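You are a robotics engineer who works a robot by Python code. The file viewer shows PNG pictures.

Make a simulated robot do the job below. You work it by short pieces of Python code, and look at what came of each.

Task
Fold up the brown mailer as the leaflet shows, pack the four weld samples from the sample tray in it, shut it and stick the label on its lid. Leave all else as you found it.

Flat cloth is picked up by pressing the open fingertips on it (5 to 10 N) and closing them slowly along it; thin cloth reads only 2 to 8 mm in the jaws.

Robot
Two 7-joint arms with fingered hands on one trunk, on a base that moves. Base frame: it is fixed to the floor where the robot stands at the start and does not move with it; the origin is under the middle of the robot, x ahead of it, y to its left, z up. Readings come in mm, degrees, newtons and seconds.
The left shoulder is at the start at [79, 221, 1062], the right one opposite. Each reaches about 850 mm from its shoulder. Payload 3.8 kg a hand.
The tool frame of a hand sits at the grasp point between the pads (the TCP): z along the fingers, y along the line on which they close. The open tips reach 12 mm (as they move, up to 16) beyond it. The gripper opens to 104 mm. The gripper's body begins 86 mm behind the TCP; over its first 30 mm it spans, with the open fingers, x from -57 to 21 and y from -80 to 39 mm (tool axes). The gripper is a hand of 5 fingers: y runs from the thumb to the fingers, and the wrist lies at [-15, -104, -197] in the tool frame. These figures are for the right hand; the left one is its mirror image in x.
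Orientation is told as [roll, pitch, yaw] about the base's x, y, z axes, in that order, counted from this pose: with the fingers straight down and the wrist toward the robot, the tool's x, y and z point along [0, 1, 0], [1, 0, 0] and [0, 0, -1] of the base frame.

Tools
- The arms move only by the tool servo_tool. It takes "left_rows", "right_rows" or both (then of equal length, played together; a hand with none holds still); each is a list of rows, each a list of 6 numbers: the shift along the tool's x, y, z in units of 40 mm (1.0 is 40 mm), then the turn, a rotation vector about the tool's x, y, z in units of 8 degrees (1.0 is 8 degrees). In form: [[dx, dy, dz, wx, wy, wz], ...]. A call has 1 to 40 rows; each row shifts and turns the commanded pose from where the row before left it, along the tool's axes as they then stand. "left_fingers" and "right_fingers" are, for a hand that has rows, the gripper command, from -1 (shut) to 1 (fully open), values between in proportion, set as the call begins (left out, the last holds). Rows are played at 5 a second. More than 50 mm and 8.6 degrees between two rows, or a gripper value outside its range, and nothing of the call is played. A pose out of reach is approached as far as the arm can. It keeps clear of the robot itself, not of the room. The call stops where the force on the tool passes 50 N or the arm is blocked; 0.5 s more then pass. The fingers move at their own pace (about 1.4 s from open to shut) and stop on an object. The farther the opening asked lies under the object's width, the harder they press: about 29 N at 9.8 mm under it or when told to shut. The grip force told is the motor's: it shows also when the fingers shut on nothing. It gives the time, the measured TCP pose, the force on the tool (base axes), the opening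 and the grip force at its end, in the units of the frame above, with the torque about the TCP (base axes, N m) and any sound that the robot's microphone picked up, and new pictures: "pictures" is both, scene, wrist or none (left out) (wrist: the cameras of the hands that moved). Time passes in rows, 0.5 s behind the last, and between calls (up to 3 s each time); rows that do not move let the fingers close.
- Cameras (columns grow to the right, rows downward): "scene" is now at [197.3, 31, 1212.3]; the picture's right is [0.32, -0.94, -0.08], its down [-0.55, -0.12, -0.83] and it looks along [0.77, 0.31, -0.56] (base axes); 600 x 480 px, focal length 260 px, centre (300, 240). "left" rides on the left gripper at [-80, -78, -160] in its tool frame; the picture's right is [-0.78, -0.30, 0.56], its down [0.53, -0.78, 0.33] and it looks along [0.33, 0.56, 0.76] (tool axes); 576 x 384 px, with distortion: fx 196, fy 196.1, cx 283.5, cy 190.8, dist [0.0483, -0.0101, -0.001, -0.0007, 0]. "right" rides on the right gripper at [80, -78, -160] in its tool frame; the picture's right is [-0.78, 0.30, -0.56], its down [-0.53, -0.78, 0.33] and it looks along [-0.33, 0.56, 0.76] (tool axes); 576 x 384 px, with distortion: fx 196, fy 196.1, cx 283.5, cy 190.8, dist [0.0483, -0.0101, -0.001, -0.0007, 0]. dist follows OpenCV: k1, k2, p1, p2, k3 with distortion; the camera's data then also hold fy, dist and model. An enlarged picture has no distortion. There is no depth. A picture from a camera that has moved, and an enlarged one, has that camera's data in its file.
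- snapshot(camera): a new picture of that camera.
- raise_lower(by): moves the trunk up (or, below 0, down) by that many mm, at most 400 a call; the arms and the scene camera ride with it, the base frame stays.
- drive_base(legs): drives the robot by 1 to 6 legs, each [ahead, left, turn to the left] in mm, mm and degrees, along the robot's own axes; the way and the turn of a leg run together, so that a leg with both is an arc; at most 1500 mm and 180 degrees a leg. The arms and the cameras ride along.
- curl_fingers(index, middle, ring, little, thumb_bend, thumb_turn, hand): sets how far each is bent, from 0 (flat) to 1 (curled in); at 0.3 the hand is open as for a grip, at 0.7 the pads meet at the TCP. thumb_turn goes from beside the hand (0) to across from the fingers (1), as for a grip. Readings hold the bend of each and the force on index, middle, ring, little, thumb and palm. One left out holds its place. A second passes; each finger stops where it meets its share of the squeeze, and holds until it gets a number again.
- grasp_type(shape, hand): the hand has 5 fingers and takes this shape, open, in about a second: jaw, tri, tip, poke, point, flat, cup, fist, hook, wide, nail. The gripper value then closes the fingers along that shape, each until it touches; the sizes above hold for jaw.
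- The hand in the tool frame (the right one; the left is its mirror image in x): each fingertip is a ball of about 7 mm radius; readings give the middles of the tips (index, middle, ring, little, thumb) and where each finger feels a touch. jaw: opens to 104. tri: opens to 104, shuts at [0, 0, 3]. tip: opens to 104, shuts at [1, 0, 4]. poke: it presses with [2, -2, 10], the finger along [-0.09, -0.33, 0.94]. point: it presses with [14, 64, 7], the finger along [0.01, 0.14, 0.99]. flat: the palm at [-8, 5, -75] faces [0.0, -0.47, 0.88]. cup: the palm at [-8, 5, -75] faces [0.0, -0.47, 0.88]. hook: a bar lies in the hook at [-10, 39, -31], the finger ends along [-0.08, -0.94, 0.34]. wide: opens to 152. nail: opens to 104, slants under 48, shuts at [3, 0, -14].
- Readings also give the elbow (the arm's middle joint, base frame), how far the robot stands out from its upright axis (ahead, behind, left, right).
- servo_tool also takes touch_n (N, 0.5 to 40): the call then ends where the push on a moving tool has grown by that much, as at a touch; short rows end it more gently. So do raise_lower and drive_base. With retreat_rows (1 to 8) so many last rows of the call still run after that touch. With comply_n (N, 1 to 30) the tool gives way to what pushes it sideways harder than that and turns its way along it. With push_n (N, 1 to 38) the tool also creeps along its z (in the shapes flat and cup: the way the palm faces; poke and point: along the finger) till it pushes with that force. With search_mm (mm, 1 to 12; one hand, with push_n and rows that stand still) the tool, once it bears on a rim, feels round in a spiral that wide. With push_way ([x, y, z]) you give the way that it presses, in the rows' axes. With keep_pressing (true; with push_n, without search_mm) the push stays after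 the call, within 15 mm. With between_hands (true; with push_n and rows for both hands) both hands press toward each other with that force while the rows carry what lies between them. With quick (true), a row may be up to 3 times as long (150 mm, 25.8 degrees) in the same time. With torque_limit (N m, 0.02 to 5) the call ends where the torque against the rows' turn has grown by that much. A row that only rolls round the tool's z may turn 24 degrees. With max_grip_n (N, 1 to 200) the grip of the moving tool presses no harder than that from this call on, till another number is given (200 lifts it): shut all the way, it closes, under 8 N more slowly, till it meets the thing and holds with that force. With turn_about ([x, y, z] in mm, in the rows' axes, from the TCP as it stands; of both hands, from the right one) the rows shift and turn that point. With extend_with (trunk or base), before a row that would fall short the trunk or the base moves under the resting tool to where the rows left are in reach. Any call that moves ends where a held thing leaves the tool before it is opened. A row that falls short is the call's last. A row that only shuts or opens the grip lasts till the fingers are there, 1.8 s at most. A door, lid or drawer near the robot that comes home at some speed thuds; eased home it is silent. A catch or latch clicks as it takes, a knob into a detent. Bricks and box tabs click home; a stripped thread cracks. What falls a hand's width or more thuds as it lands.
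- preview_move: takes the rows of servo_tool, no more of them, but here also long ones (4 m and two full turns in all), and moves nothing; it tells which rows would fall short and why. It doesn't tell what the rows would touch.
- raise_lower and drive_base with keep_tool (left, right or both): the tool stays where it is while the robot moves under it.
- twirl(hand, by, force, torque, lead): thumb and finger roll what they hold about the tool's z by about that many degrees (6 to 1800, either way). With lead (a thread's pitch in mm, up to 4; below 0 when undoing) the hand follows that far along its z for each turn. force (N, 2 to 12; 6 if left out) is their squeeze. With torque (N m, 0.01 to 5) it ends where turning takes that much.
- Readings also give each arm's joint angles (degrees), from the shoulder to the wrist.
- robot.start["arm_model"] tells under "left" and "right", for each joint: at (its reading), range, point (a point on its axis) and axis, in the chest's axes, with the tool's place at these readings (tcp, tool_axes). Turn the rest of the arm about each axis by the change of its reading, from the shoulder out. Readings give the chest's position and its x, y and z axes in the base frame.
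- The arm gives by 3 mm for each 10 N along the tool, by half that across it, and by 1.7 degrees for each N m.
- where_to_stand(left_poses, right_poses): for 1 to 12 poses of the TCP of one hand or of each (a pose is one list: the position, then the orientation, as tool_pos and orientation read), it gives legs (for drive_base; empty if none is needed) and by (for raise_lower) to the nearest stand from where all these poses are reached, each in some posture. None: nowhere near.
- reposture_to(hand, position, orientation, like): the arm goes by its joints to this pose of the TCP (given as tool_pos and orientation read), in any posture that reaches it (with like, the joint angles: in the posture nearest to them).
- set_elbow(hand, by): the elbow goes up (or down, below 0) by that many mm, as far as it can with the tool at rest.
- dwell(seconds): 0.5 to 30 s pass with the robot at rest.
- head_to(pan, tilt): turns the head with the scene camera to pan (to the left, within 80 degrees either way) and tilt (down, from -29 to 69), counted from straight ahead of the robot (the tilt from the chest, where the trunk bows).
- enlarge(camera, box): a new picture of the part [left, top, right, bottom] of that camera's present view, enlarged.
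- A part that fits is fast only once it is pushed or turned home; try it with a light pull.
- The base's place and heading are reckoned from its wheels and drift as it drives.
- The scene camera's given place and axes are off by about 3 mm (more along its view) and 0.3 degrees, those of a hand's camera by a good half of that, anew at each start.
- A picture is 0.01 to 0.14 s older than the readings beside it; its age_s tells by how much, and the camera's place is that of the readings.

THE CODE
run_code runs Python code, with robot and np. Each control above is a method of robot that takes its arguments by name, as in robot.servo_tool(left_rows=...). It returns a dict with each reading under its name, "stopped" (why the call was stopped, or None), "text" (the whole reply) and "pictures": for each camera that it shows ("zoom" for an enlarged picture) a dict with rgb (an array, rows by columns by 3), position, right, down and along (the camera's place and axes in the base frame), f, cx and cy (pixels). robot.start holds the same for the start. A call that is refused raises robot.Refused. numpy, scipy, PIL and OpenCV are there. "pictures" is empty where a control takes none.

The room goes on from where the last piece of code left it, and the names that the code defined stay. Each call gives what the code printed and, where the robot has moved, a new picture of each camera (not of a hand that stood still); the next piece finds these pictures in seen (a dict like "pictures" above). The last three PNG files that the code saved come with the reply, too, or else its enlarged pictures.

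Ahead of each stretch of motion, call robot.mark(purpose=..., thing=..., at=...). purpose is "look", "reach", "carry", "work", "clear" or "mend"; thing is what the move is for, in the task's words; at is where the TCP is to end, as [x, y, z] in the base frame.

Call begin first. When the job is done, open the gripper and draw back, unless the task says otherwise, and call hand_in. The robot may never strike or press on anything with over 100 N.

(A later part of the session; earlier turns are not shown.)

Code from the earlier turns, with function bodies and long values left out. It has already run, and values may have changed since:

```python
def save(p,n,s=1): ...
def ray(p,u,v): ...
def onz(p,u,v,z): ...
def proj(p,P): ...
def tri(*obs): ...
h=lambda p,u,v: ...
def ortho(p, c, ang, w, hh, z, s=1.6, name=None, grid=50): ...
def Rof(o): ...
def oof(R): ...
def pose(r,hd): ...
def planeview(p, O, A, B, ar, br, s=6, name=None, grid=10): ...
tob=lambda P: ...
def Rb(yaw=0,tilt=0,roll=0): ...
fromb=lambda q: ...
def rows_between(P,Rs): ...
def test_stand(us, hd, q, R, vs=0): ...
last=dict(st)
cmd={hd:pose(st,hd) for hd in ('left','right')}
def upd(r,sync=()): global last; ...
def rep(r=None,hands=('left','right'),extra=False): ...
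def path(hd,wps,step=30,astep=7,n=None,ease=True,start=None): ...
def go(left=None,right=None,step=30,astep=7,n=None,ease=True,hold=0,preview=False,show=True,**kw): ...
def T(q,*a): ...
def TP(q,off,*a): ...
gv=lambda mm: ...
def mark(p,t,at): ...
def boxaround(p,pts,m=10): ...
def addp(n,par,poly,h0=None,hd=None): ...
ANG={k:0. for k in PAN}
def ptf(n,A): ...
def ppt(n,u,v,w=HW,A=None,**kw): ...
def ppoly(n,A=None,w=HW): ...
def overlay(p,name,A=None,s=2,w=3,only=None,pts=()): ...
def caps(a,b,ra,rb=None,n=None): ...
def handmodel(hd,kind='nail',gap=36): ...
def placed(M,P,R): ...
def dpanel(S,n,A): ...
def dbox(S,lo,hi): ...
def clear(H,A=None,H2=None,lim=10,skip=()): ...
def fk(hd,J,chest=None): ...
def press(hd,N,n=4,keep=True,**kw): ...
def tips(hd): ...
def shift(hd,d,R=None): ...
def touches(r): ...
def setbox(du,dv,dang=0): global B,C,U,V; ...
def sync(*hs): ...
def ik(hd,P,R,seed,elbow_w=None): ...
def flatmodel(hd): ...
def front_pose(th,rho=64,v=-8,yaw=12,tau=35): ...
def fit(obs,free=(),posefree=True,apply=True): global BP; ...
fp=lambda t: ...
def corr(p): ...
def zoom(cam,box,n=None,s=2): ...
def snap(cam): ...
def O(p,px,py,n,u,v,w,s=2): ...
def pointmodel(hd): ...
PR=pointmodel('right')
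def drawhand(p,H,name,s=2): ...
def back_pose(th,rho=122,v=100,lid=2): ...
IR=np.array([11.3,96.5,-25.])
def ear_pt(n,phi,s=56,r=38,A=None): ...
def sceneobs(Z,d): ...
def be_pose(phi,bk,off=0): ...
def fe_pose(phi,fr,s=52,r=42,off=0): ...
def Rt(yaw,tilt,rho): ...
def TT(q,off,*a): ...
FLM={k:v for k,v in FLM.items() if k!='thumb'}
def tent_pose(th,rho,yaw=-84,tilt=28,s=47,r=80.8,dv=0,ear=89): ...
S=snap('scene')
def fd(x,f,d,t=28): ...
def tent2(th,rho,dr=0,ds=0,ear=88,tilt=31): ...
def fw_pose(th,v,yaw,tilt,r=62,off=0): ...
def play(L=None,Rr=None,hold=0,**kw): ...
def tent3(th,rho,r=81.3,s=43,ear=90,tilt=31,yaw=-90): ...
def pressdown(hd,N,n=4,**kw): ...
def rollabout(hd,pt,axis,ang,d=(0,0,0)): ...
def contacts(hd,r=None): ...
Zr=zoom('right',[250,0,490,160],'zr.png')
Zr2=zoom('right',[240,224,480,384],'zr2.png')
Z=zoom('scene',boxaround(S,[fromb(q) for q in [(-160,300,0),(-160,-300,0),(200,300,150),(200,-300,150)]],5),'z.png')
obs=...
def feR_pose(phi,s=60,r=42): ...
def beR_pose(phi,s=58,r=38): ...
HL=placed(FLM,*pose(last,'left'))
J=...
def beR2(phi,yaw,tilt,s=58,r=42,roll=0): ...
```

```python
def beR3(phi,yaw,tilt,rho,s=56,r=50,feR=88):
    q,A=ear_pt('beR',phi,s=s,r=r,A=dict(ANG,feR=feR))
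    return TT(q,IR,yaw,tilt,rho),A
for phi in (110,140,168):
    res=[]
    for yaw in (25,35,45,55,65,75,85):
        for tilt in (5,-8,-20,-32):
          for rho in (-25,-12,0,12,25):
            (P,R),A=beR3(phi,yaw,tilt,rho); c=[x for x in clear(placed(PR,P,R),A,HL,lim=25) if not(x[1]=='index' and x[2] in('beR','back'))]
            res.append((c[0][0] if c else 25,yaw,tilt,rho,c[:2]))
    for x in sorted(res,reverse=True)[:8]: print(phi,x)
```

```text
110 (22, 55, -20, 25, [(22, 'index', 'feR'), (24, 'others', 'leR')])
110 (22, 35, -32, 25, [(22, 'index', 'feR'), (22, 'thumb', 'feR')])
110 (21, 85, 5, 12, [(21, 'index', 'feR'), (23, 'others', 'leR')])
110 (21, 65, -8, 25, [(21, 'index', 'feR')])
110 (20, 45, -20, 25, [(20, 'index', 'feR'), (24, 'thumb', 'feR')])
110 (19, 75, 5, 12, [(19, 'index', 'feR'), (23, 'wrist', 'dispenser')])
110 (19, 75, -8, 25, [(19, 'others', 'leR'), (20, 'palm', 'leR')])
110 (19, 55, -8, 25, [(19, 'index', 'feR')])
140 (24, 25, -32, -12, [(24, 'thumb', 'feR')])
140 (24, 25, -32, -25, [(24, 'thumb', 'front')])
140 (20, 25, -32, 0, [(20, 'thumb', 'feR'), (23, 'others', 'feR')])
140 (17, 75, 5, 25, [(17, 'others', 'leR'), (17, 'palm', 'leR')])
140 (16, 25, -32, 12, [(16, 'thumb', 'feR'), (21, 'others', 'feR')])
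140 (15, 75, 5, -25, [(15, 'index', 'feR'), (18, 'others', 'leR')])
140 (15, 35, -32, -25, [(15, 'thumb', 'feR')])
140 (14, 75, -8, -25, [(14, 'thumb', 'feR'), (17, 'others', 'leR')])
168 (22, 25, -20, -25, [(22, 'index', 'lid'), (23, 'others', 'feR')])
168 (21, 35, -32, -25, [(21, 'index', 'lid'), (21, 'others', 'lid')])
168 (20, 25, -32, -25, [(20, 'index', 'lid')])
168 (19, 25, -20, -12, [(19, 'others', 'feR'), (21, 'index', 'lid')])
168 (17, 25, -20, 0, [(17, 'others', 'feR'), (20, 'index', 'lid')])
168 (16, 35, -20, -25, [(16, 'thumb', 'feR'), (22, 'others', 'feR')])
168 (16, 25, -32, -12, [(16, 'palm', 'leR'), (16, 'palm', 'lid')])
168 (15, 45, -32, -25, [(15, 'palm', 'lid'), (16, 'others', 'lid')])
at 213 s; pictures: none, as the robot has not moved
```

```python
def beR_pose(phi,s=58,r=46):
    q,A=ear_pt('beR',phi,s=s,r=r)
    return TP(q,IR,np.interp(phi,[-25,0,20,50,80,110,140,170],[108,98,86,68,54,44,38,34]),np.interp(phi,[0,60,175],[-6,-18,-20])),A
W1=[TP((-100,30,85),IR,60,-30),TP((-80,-20,112),IR,62,-24),TP((-10,-150,108),IR,80,-12),TP((55,-205,98),IR,100,-4),TP((104,-212,72),IR,108,-4),beR_pose(-20)[0]]
sync('right')
Ps,Rs=path('right',W1,35,7,None,True)
J=np.array(last['right_joint angles'])
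for P,R in zip(Ps,Rs):
    J,e,el=ik('right',P,R,J); print(tob(P+R@IR).round(),clear(placed(PR,P,R),ANG,HL,lim=10),J.round(),round(e,1))
for phi in (-5,20,50,80,110,140,160,170):
    (P,R),A=beR_pose(phi); J,e,el=ik('right',P,R,J)
    print(phi,tob(P+R@IR).round(),clear(placed(PR,P,R),A,HL,lim=10),J.round(),round(e,1))
```

```text
[-97.  36.  63.] [(7, 'index', 'front')] [ 83.  34. -79. 129.  77. -95.  39.] 0.0
[-99.  31.  81.] [(10, 'index', 'front')] [ 84.  35. -77. 131.  79. -96.  39.] 0.0
[-90.   5.  98.] [] [ 84.  44. -74. 135.  81. -93.  34.] 0.0
[-78. -23. 112.] [] [ 83.  53. -70. 138.  82. -90.  26.] 0.0
[-64. -47. 111.] [] [ 81.  61. -69. 137.  84. -85.  15.] 0.0
[-50. -73. 110.] [] [ 79.  68. -68. 136.  87. -80.   2.] 0.0
[-36. -98. 110.] [] [ 77.  74. -67. 132.  91. -76. -10.] 0.0
[ -23. -125.  109.] [] [ 76.  78. -67. 128.  95. -72. -22.] 0.0
[  -9. -151.  108.] [] [ 74.  80. -66. 123. 100. -71. -35.] 0.0
[  10. -166.  105.] [] [ 74.  77. -66. 113. 105. -73. -48.] 0.0
[  30. -182.  102.] [] [ 73.  73. -66. 103. 109. -76. -61.] 0.0
[  49. -200.   99.] [] [ 74.  67. -65.  91. 111. -81. -73.] 0.0
[  73. -207.   89.] [(6, 'thumb', 'dispenser'), (17, 'others', 'dispenser')] [ 75.  60. -66.  79. 111. -86. -81.] 0.0
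[  98. -211.   75.] [(-6, 'thumb', 'dispenser')] [ 78.  52. -67.  66. 109. -90. -90.] 0.0
[ 107. -189.   57.] [(10, 'thumb', 'dispenser')] [ 78.  48. -68.  64. 107. -87. -89.] 0.0
[ 109. -174.   47.] [] [ 77.  47. -69.  65. 106. -85. -86.] 0.0
-5 [  95. -179.   47.] [(0, 'index', 'beR'), (7, 'thumb', 'dispenser')] [ 74.  55. -68.  76. 107. -80. -78.] 0.0
20 [  69. -180.   48.] [(-1, 'index', 'beR'), (15, 'thumb', 'dispenser')] [ 72.  68. -69.  97. 102. -71. -57.] 0.0
50 [  42. -166.   48.] [(-1, 'index', 'beR')] [ 71.  76. -70. 117.  89. -67. -24.] 0.0
80 [  25. -141.   48.] [(-2, 'index', 'beR')] [ 71.  75. -71. 128.  79. -69.   4.] 0.0
110 [  23. -111.   48.] [(-3, 'index', 'beR')] [ 71.  70. -72. 132.  71. -74.  24.] 0.0
140 [ 37. -84.  48.] [(-3, 'index', 'beR')] [ 72.  61. -72. 130.  67. -79.  35.] 0.0
160 [ 53. -71.  48.] [(-3, 'index', 'beR')] [ 74.  57. -73. 126.  66. -81.  38.] 0.0
170 [ 62. -67.  48.] [(-2, 'index', 'beR'), (8, 'index', 'back')] [ 74.  55. -73. 124.  66. -81.  39.] 0.0
at 213 s; pictures: none, as the robot has not moved
```

```python
def beR_pose(phi,s=56,r=48):
    q,A=ear_pt('beR',phi,s=s,r=r)
    return TP(q,IR,np.interp(phi,[-25,0,20,50,80,110,140,170],[106,98,86,68,54,44,38,34]),np.interp(phi,[0,60,175],[-12,-18,-20])),A
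W1=[TP((-101,30,85),IR,60,-30),TP((-80,-20,112),IR,62,-24),TP((-10,-135,106),IR,78,-14),TP((48,-175,96),IR,96,-10),TP((100,-177,90),IR,106,-10),TP((112,-172,64),IR,106,-12),beR_pose(-20)[0]]
Ps,Rs=path('right',W1,35,7,None,True)
for P,R in zip(Ps,Rs):
    c=clear(placed(PR,P,R),ANG,HL,lim=10)
    if c: print(tob(P+R@IR).round(),c)
mark('work','left ears',cmd['left'][0])
r=pressdown('left',23,3); print(contacts('left'))
mark('reach','right back ear',W1[-1][0])
r=go(right=W1,step=35); rep(hands=('left',))
print(tips('right')[0])
Z=zoom('scene',boxaround(S,[fromb(q) for q in [(-160,300,0),(-160,-300,0),(200,300,150),(200,-300,150)]],5),'z.png'); overlay(Z,'zo.png')
```

```text
[-97.  36.  63.] [(7, 'index', 'front')]
  > left joints allow a turn about the tool's z of: [110.0, -220.0]
left t 214.4 q [-22.4 117.5  -3.2] yaw,tilt,roll [-89.7  31.4   1.6] F [-0.3 -1.4 21. ] gap 155.1 ff [15.4, 0.0, 0.0, 6.2, 0.0, 0.1] lag [0. 0. 0.]
{'index': array([-35.2, 122.9,  72.7]), 'little': array([ 29.3, 118.7,  72.7])}
  > right joints allow a turn about the tool's z of: [230.0, -100.0]
right t 217.8 q [ 143.5 -262.4   45.8] yaw,tilt,roll [104.3 -12.   -0. ] F [-0.4  0.6 -0.3] gap 52.2 ff [0.0, 0.1, 0.0, 0.1, 0.0, 0.0] lag [ 0.7 -2.9 -1. ]
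  > right joints allow a turn about the tool's z of: [230.0, -100.0]
left t 217.8 q [-22.7 117.5  -3.2] yaw,tilt,roll [-89.9  31.5   1.5] F [ 0.1 -1.1 23.4] gap 156.1 ff [18.5, 0.1, 0.0, 5.4, 0.0, 0.0] lag [ 0.3 -0.   0. ]
[ 108.  -167.9   50. ]
at 218 s; pictures: scene, right, z.png, zo.png
```

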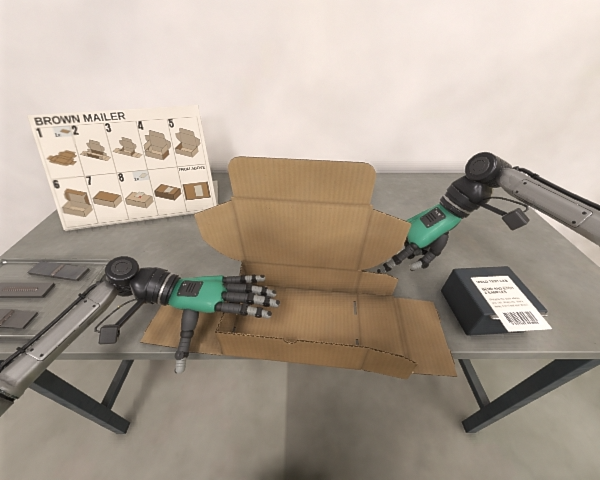

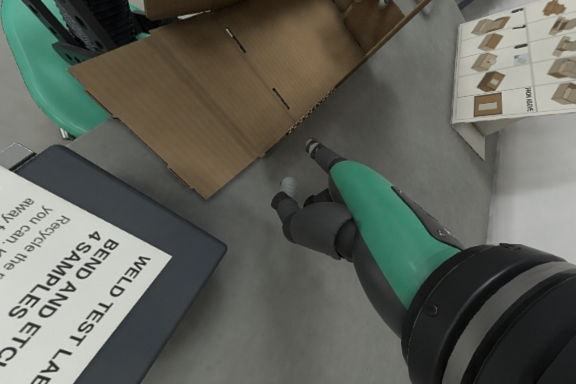

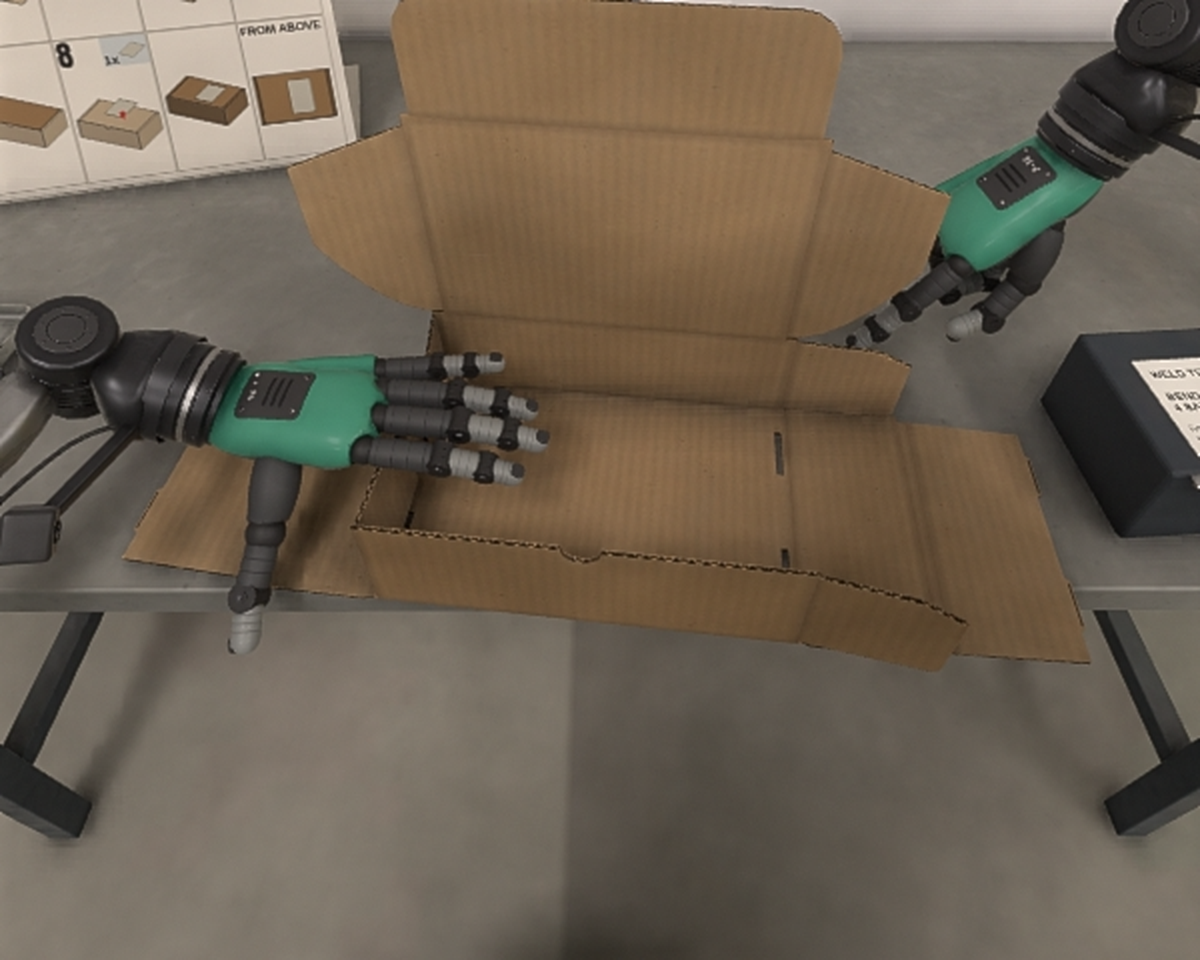

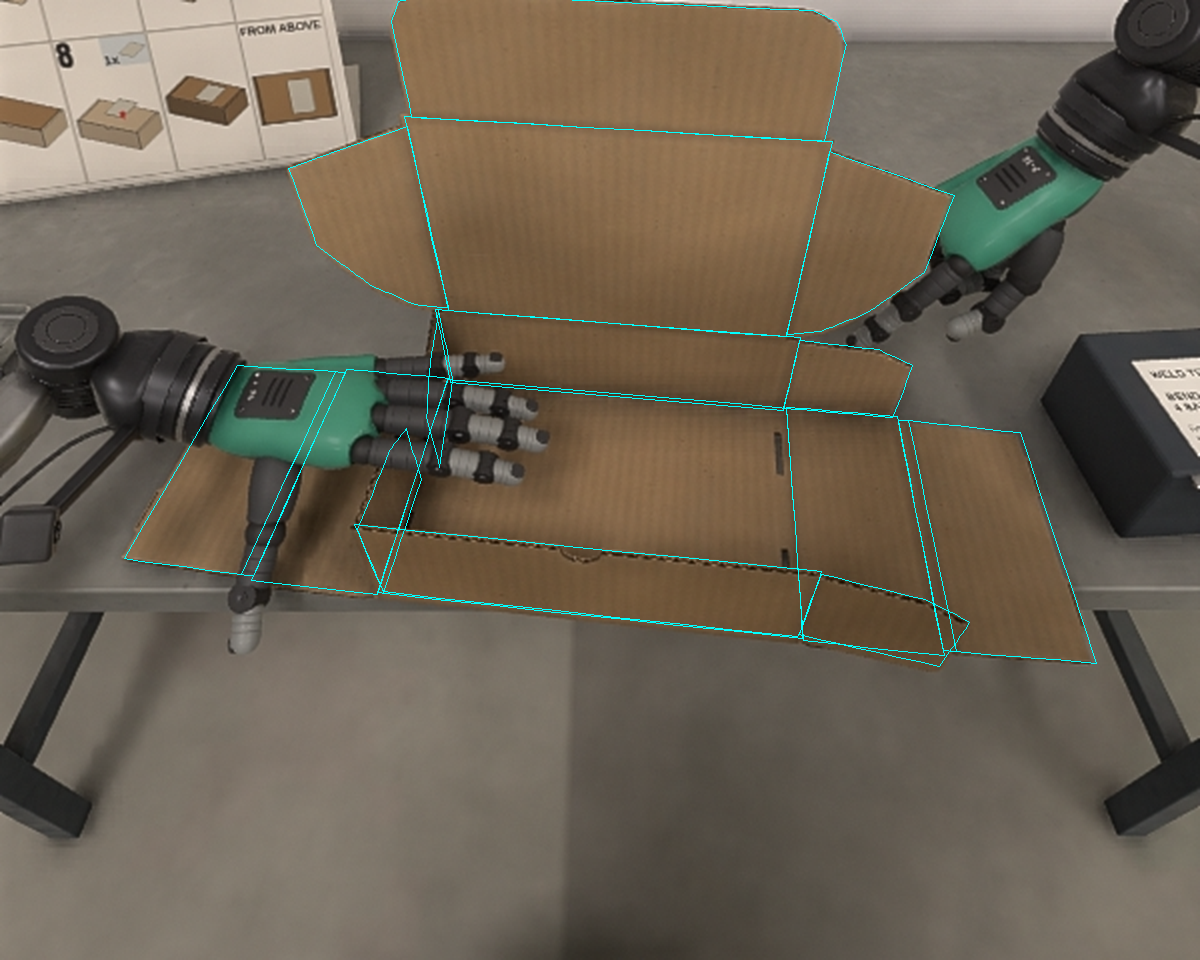

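```python
sync('left')
W=[rollabout('left',(-3,121,73),(0,-1,0),-1.5)]
r=go(left=W,n=1,ease=False,hold=2,push_n=22,push_way=list(W[0][1].T@np.array([0,0,-1.])),keep_pressing=True); sync('left'); print(contacts('left'))
W=[beR_pose(phi)[0] for phi in (0,20,50,80,110,140,160,170)]
mark('work','right back ear',W[-1][0])
r=go(right=W,step=16,hold=1); rep(hands=('left',))
print(tips('right')[0],contacts('right'),contacts('left'))
Z=zoom('scene',boxaround(S,[fromb(q) for q in [(-160,300,0),(-160,-300,0),(200,300,150),(200,-300,150)]],5),'z.png'); overlay(Z,'zo.png',dict(ANG,beR=168))
```

```text
> left joints allow a turn about the tool's z of: [110.0, -220.0]
left t 218.9 q [-24.5 118.4  -1.8] yaw,tilt,roll [-89.7  31.5   1.5] F [-0.7 -0.8 23. ] gap 158.2 ff [8.3, 0.0, 0.0, 14.8, 0.1, 0.0] lag [-0.2 -0.9 -0.9]
{'index': array([-37.5, 123.9,  72. ]), 'little': array([ 26.5, 118.3,  72.3])}
  > right joints allow a turn about the tool's z of: [150.0, -200.0]
right t 223.7 q [ -14.1 -133.7   58. ] yaw,tilt,roll [ 34.2 -19.7  -0.1] F [-0.  -0.2 -0.8] gap 57.0 ff [0.7, 0.0, 0.0, 0.1, 0.0, 0.0] lag [0.4 0.2 1. ]
  > right joints allow a turn about the tool's z of: [150.0, -200.0]
left t 223.7 q [-24.6 118.3  -3.1] yaw,tilt,roll [-89.   31.5   0.4] F [ 1.5 -2.6 23.4] gap 158.7 ff [13.3, 0.0, 0.1, 10.3, 0.1, 0.1] lag [0.1 0.1 1.3]
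[ 69.4 -69.9  52.5] {'index': array([ 79.1, -68.4,  51.5])} {'index': array([-37.2, 123.4,  71.9]), 'little': array([ 26.3, 118.3,  72.1])}
at 224 s; pictures: scene, right, left, z.png, zo.png
```

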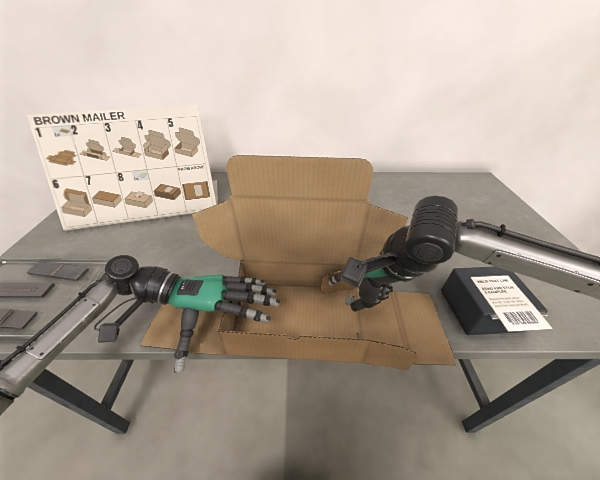

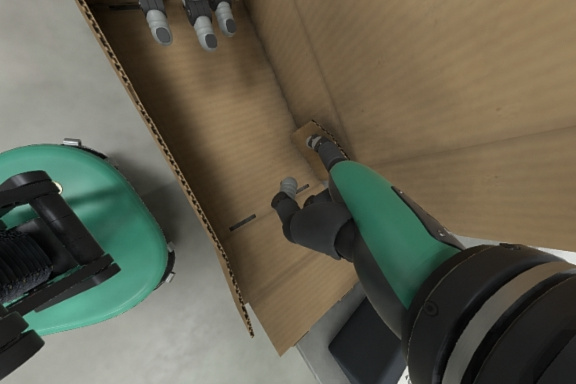

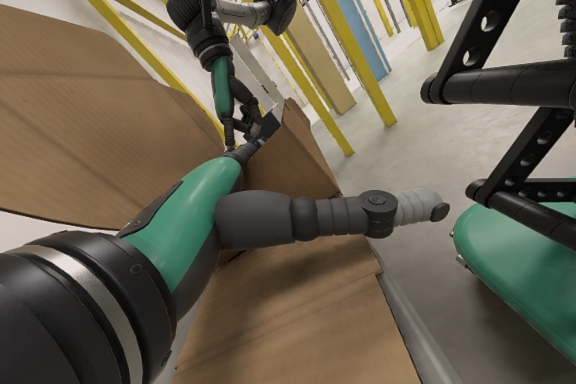

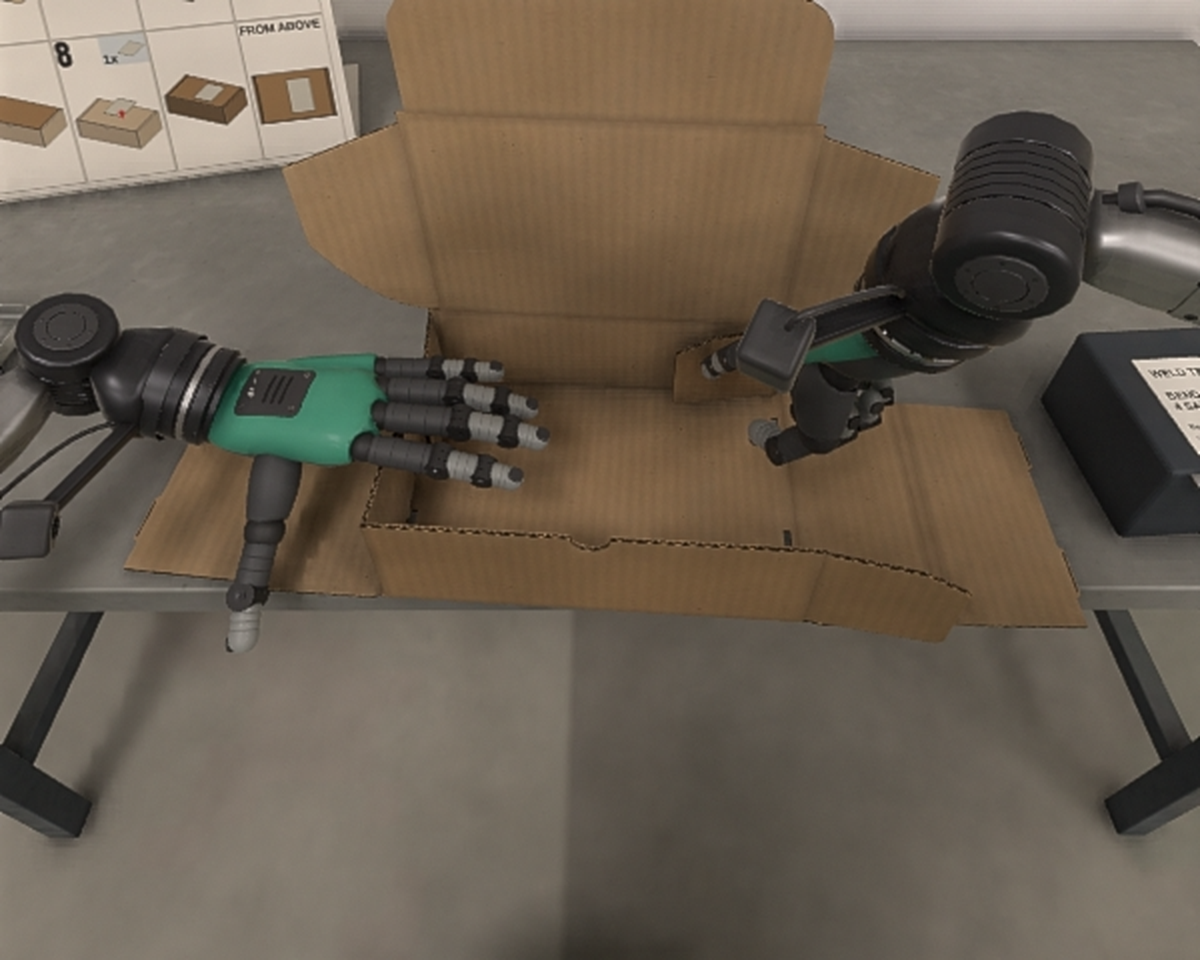

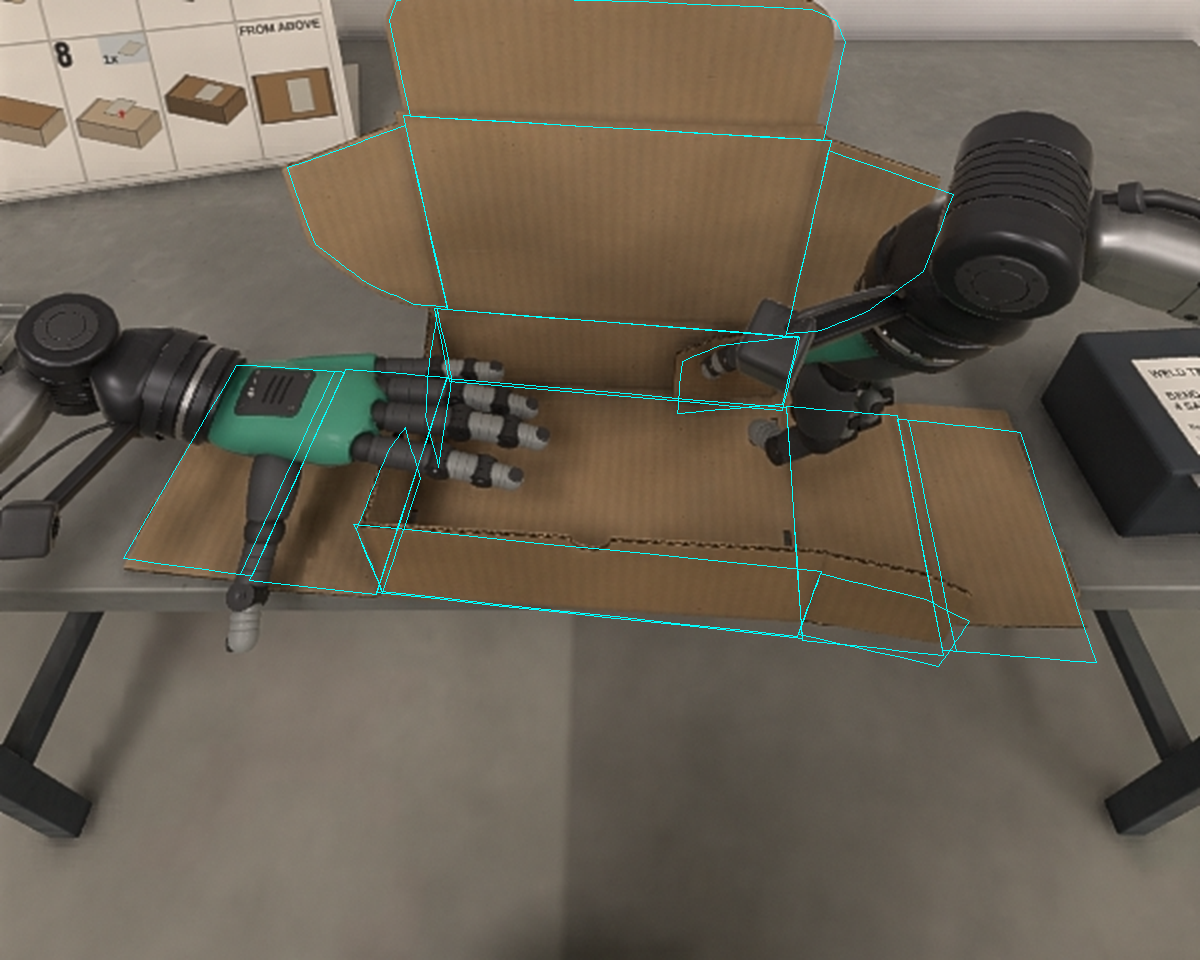

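```python
obs=[(Z,125,569,2,'siL',-76.5,286,3),(Z,1086,627,2,'siR',-76.5,-286,3),(Z,1007,412,2,'siR',76.5,-286,3),(Z,361,525,2,'front',-158.4,122.1,1.5),(Z,970,594,2,'feR',-140,-198.6,1.5),(Z,944,641,2,'feR',-83.4,-198.6,1.5),(Z,430,309,2,'back',158.4,122.1,1.5),
 (Z,676,352,2,'beR',140,-198.6,0),(Z,674,402,2,'beR',83.4,-198.6,0),(Z,284,170,2,'leL',287,182.7,3),(Z,398,124,2,'leL',309.8,113.2,3),(Z,939,178,2,'leR',287,-182.7,3),(Z,825,136,2,'leR',309.8,-113.2,3)]
ANG['beR']=165
fit(obs,('back','front','feR','beR','lid','leL','leR'))
print(contacts('left'))
HL=placed(FLM,*pose(last,'left'))
def feR_pose(phi,s=57,r=44):
    q,A=ear_pt('feR',phi,s=s,r=r)
    return TP(q,IR,np.interp(phi,[-25,45,120,175],[72,84,96,100]),np.interp(phi,[0,90,175],[-24,-22,-28])),A
ANG['beR']=86
W1=[beR_pose(phi,r=50)[0] for phi in (135,105,74)]+[TP((5,-165,85),IR,62,-20),TP((-55,-178,104),IR,68,-24),TP((-108,-180,98),IR,72,-28),TP((-122,-176,66),IR,72,-27),feR_pose(-26)[0]]
Ps,Rs=path('right',W1,32,7,None,True)
J=np.array(last['right_joint angles'])
for P,R in zip(Ps,Rs):
    J,e,el=ik('right',P,R,J); print(tob(P+R@IR).round(),clear(placed(PR,P,R),ANG,HL,lim=8),J.round(),round(e,1))
go(right=W1,step=32,preview=True)
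```

```text
pose [-130.6   -2.1   -3.7] {'back': np.float64(91.5), 'front': np.float64(91.0), 'feR': np.float64(-6.6), 'beR': np.float64(171.7), 'lid': np.float64(-0.2), 'leL': np.float64(12.3), 'leR': np.float64(0.1)} res [1.1 2.4 2.  0.4 0.3 1.7 0.5 1.1 0.5 1.6 1.6 1.6 2.4]
{'index': array([-37.6, 125.6,  71.9]), 'little': array([ 25.5, 117.7,  72.1])}
[ 53. -71.  50.] [(5, 'others', 'beR')] [ 75.  55. -73. 124.  66. -81.  39.] 0.0
[ 45. -79.  50.] [(6, 'others', 'beR')] [ 74.  58. -73. 126.  67. -80.  34.] 0.0
[ 30. -98.  50.] [] [ 73.  65. -72. 128.  71. -76.  24.] 0.0
[  24. -120.   50.] [(-8, 'index', 'beR')] [ 73.  70. -71. 128.  75. -72.  13.] 0.0
[  27. -138.   50.] [(1, 'index', 'beR')] [ 72.  73. -71. 124.  80. -70.  -0.] 0.0
[  20. -153.   62.] [] [ 73.  75. -69. 123.  85. -72.  -9.] 0.0
[   4. -165.   85.] [] [ 75.  78. -67. 124.  89. -76. -14.] 0.0
[ -27. -172.   95.] [] [ 76.  81. -66. 129.  92. -79. -15.] 0.0
[ -59. -178.  104.] [] [ 77.  85. -65. 133.  94. -81. -17.] 0.0
[ -94. -179.  100.] [] [ 77.  88. -65. 139.  95. -83. -16.] 0.0
[-115. -178.   82.] [] [ 76.  90. -67. 143.  92. -80. -16.] 0.0
[-118. -173.   57.] [] [ 72.  91. -71. 144.  88. -74. -17.] 0.0
[-113. -169.   46.] [] [ 71.  91. -72. 142.  86. -71. -18.] 0.0
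12 rows: every row is in reach
right fingertips at the last pose, as now bent (base frame): [[455.0, 151.0, 851.0], [469.0, 49.0, 911.0], [484.0, 46.0, 917.0], [495.0, 48.0, 922.0], [446.0, 84.0, 873.0]]
at 225 s; pictures: scene, right
```

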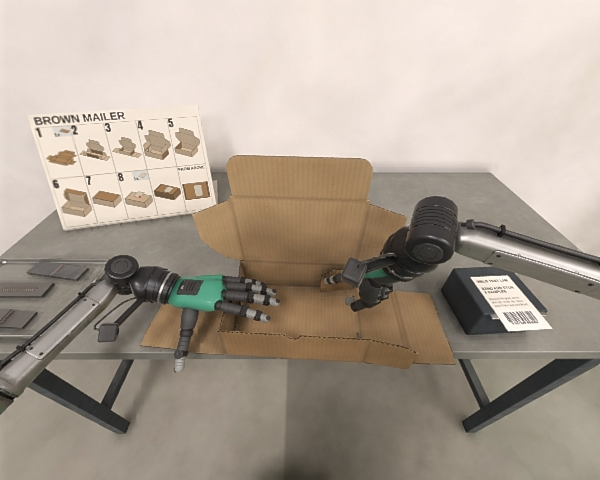

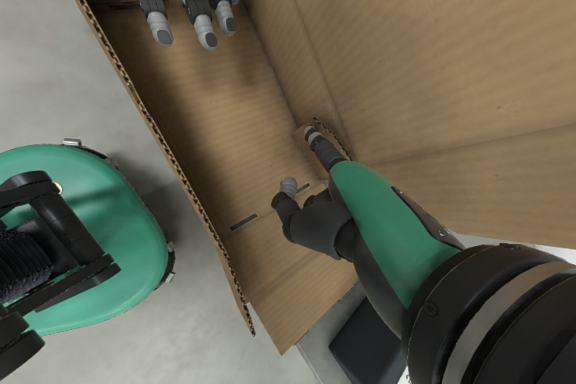

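```python
mark('reach','right front ear',W1[-1][0])
r=go(right=W1,step=32); rep(hands=('left',))
print(tips('right')[0],contacts('left'))
Z=zoom('scene',boxaround(S,[fromb(q) for q in [(-160,300,0),(-160,-300,0),(200,300,150),(200,-300,150)]],5),'z.png'); overlay(Z,'zo.png')
Zr=zoom('right',[200,0,576,250],'zr.png'); overlay(Zr,'zro.png')
```

```text
> right joints allow a turn about the tool's z of: [0.0, -190.0]
right t 228.2 q [-132.9 -266.7   60.8] yaw,tilt,roll [ 72.  -23.9  -0.2] F [ 0.1  0.5 -0.4] gap 52.9 ff [0.0, 0.1, 0.0, 0.1, 0.0, 0.0] lag [0.6 0.3 1.6]
  > right joints allow a turn about the tool's z of: [0.0, -190.0]
left t 228.2 q [-25.3 119.7  -3.8] yaw,tilt,roll [-92.3  31.4   1.3] F [-3.  -0.8 17.8] gap 161.5 ff [7.1, 0.0, 0.0, 11.8, 0.0, 0.0] lag [0.2 0.4 2. ]
[-113.6 -168.1   46.3] {'index': array([-37.6, 125.7,  74. ]), 'little': array([ 26.7, 118.5,  72.1])}
at 228 s; pictures: scene, right, left, zo.png, zr.png, zro.png
```

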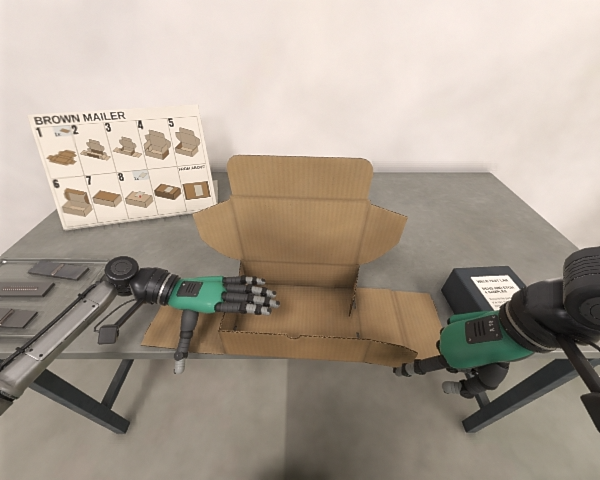

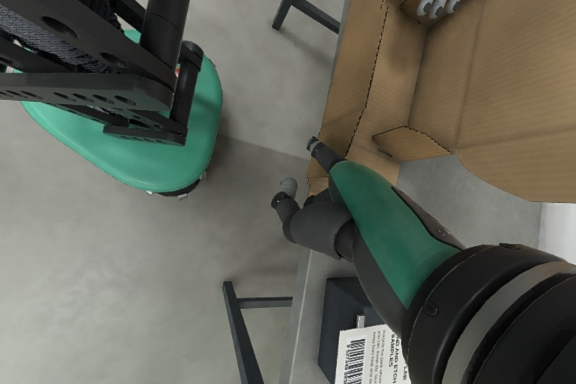

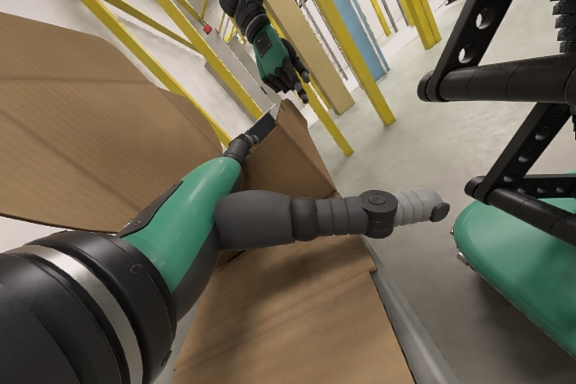

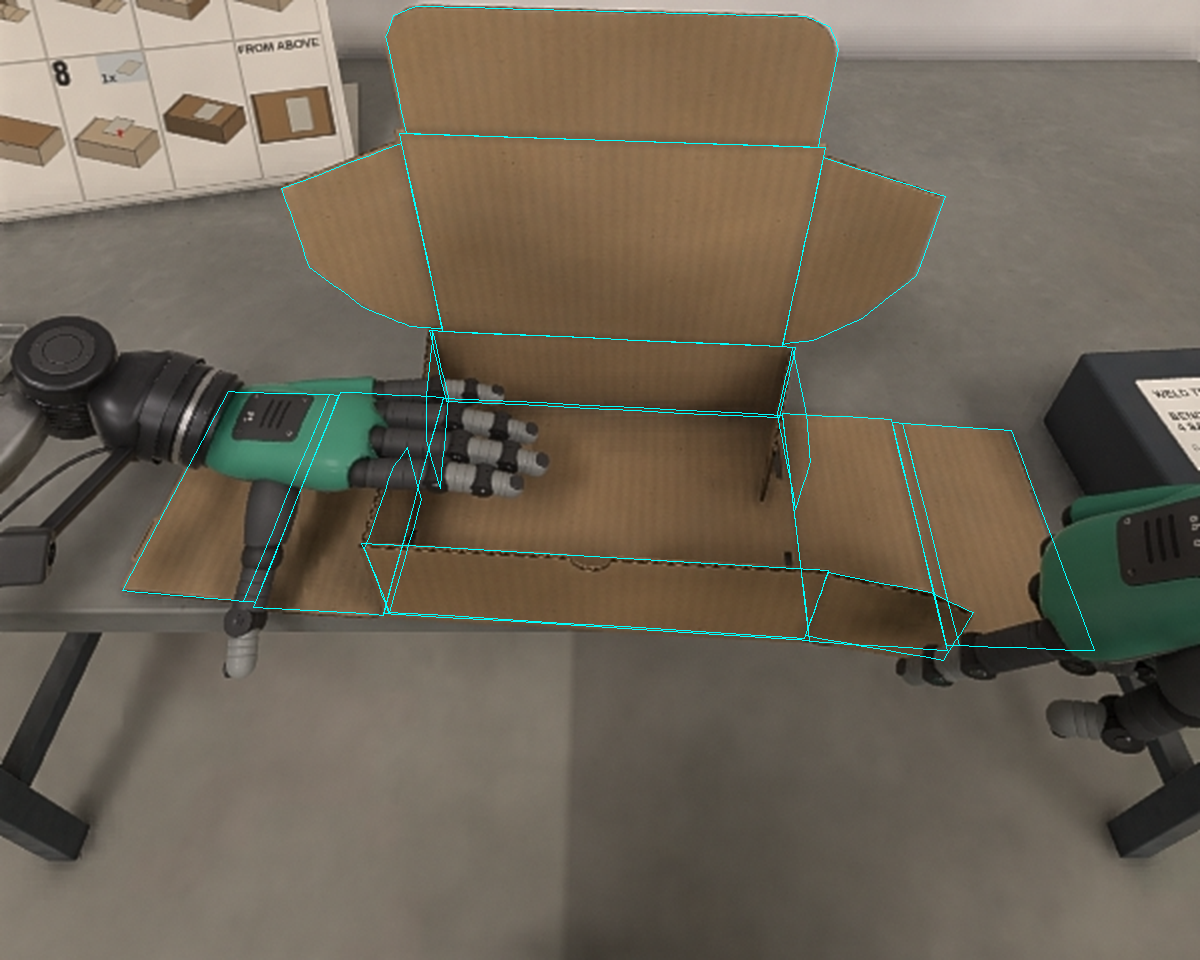

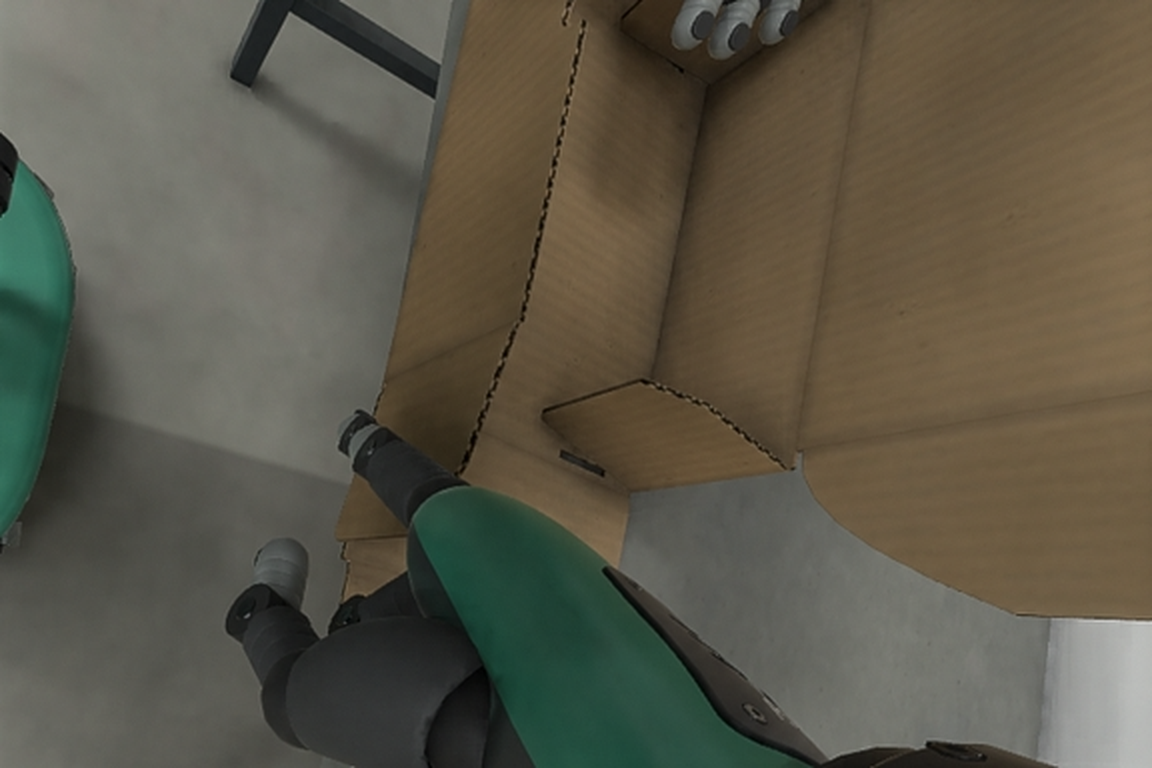

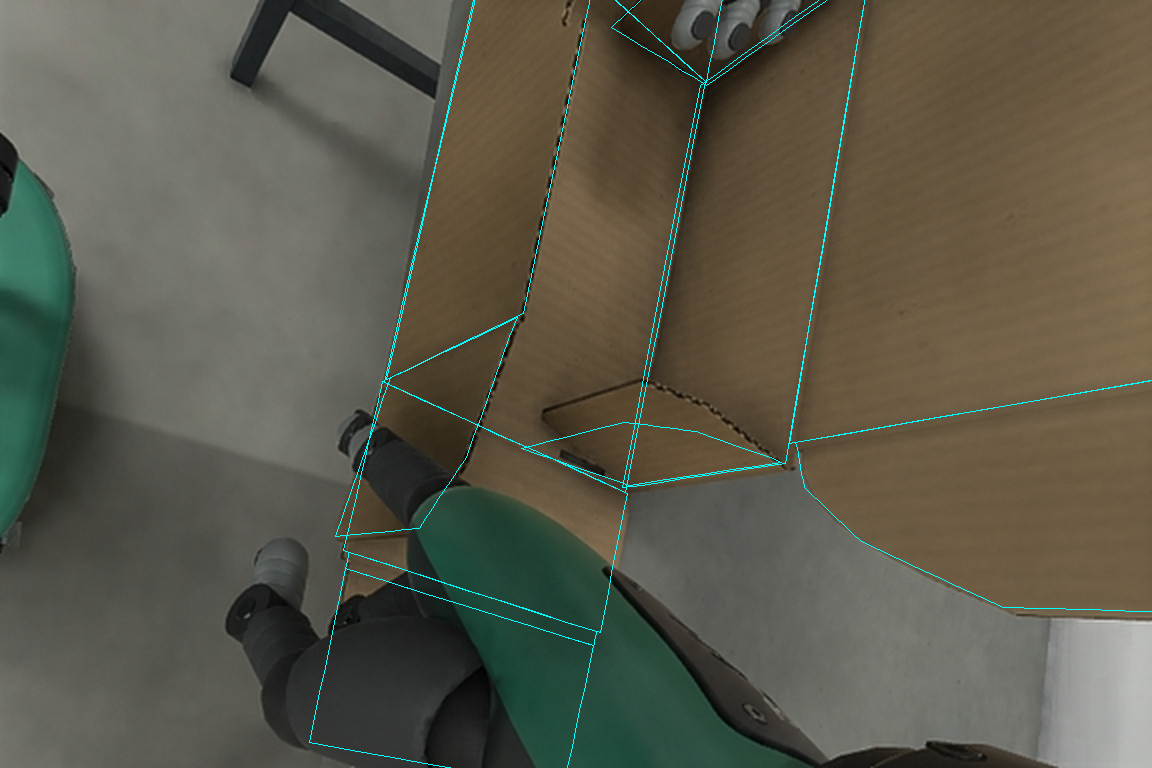

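```python
ANG['beR']=105
W=[feR_pose(phi)[0] for phi in (-5,20,50,80,110,135,157)]
for phi in (50,80,110,135,157):
    (P,R),A=feR_pose(phi); print(phi,clear(placed(PR,P,R),A,HL,lim=10))
mark('work','right front ear',W[-1][0])
r=go(right=W,step=17,hold=0); rep(hands=('left',))
print(tips('right')[0],contacts('right'),contacts('left'))
Z=zoom('scene',boxaround(S,[fromb(q) for q in [(-160,300,0),(-160,-300,0),(200,300,150),(200,-300,150)]],5),'z.png'); overlay(Z,'zo.png',dict(ANG,feR=157))
```

```text
50 [(-2, 'index', 'feR')]
80 [(-3, 'index', 'feR')]
110 [(-3, 'index', 'feR')]
135 [(-2, 'index', 'feR')]
157 [(-2, 'index', 'feR')]
  > right joints allow a turn about the tool's z of: [100.0, -160.0]
right t 231.6 q [ -21.9 -167.2   66.7] yaw,tilt,roll [ 98.4 -26.6  -0.3] F [ 0.7 -0.6 -0.3] gap 54.7 ff [0.5, 0.0, 0.0, 0.0, 0.1, 0.1] lag [-1.3 -0.6 -0.7]
  > right joints allow a turn about the tool's z of: [100.0, -160.0]
left t 231.6 q [-25.5 119.6  -1. ] yaw,tilt,roll [-91.9  31.2   0.6] F [-3.5 -3.3 22.8] gap 160.3 ff [6.3, 0.0, 0.0, 17.2, 0.0, 0.0] lag [ 0.4  0.5 -0.8]
[-58.4 -67.4  48.8] {'index': array([-64.4, -61.7,  46.4])} {'index': array([-36.4, 124.4,  73. ]), 'little': array([ 26.7, 117. ,  71.7])}
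at 232 s; pictures: scene, right, left, z.png, zo.png
```

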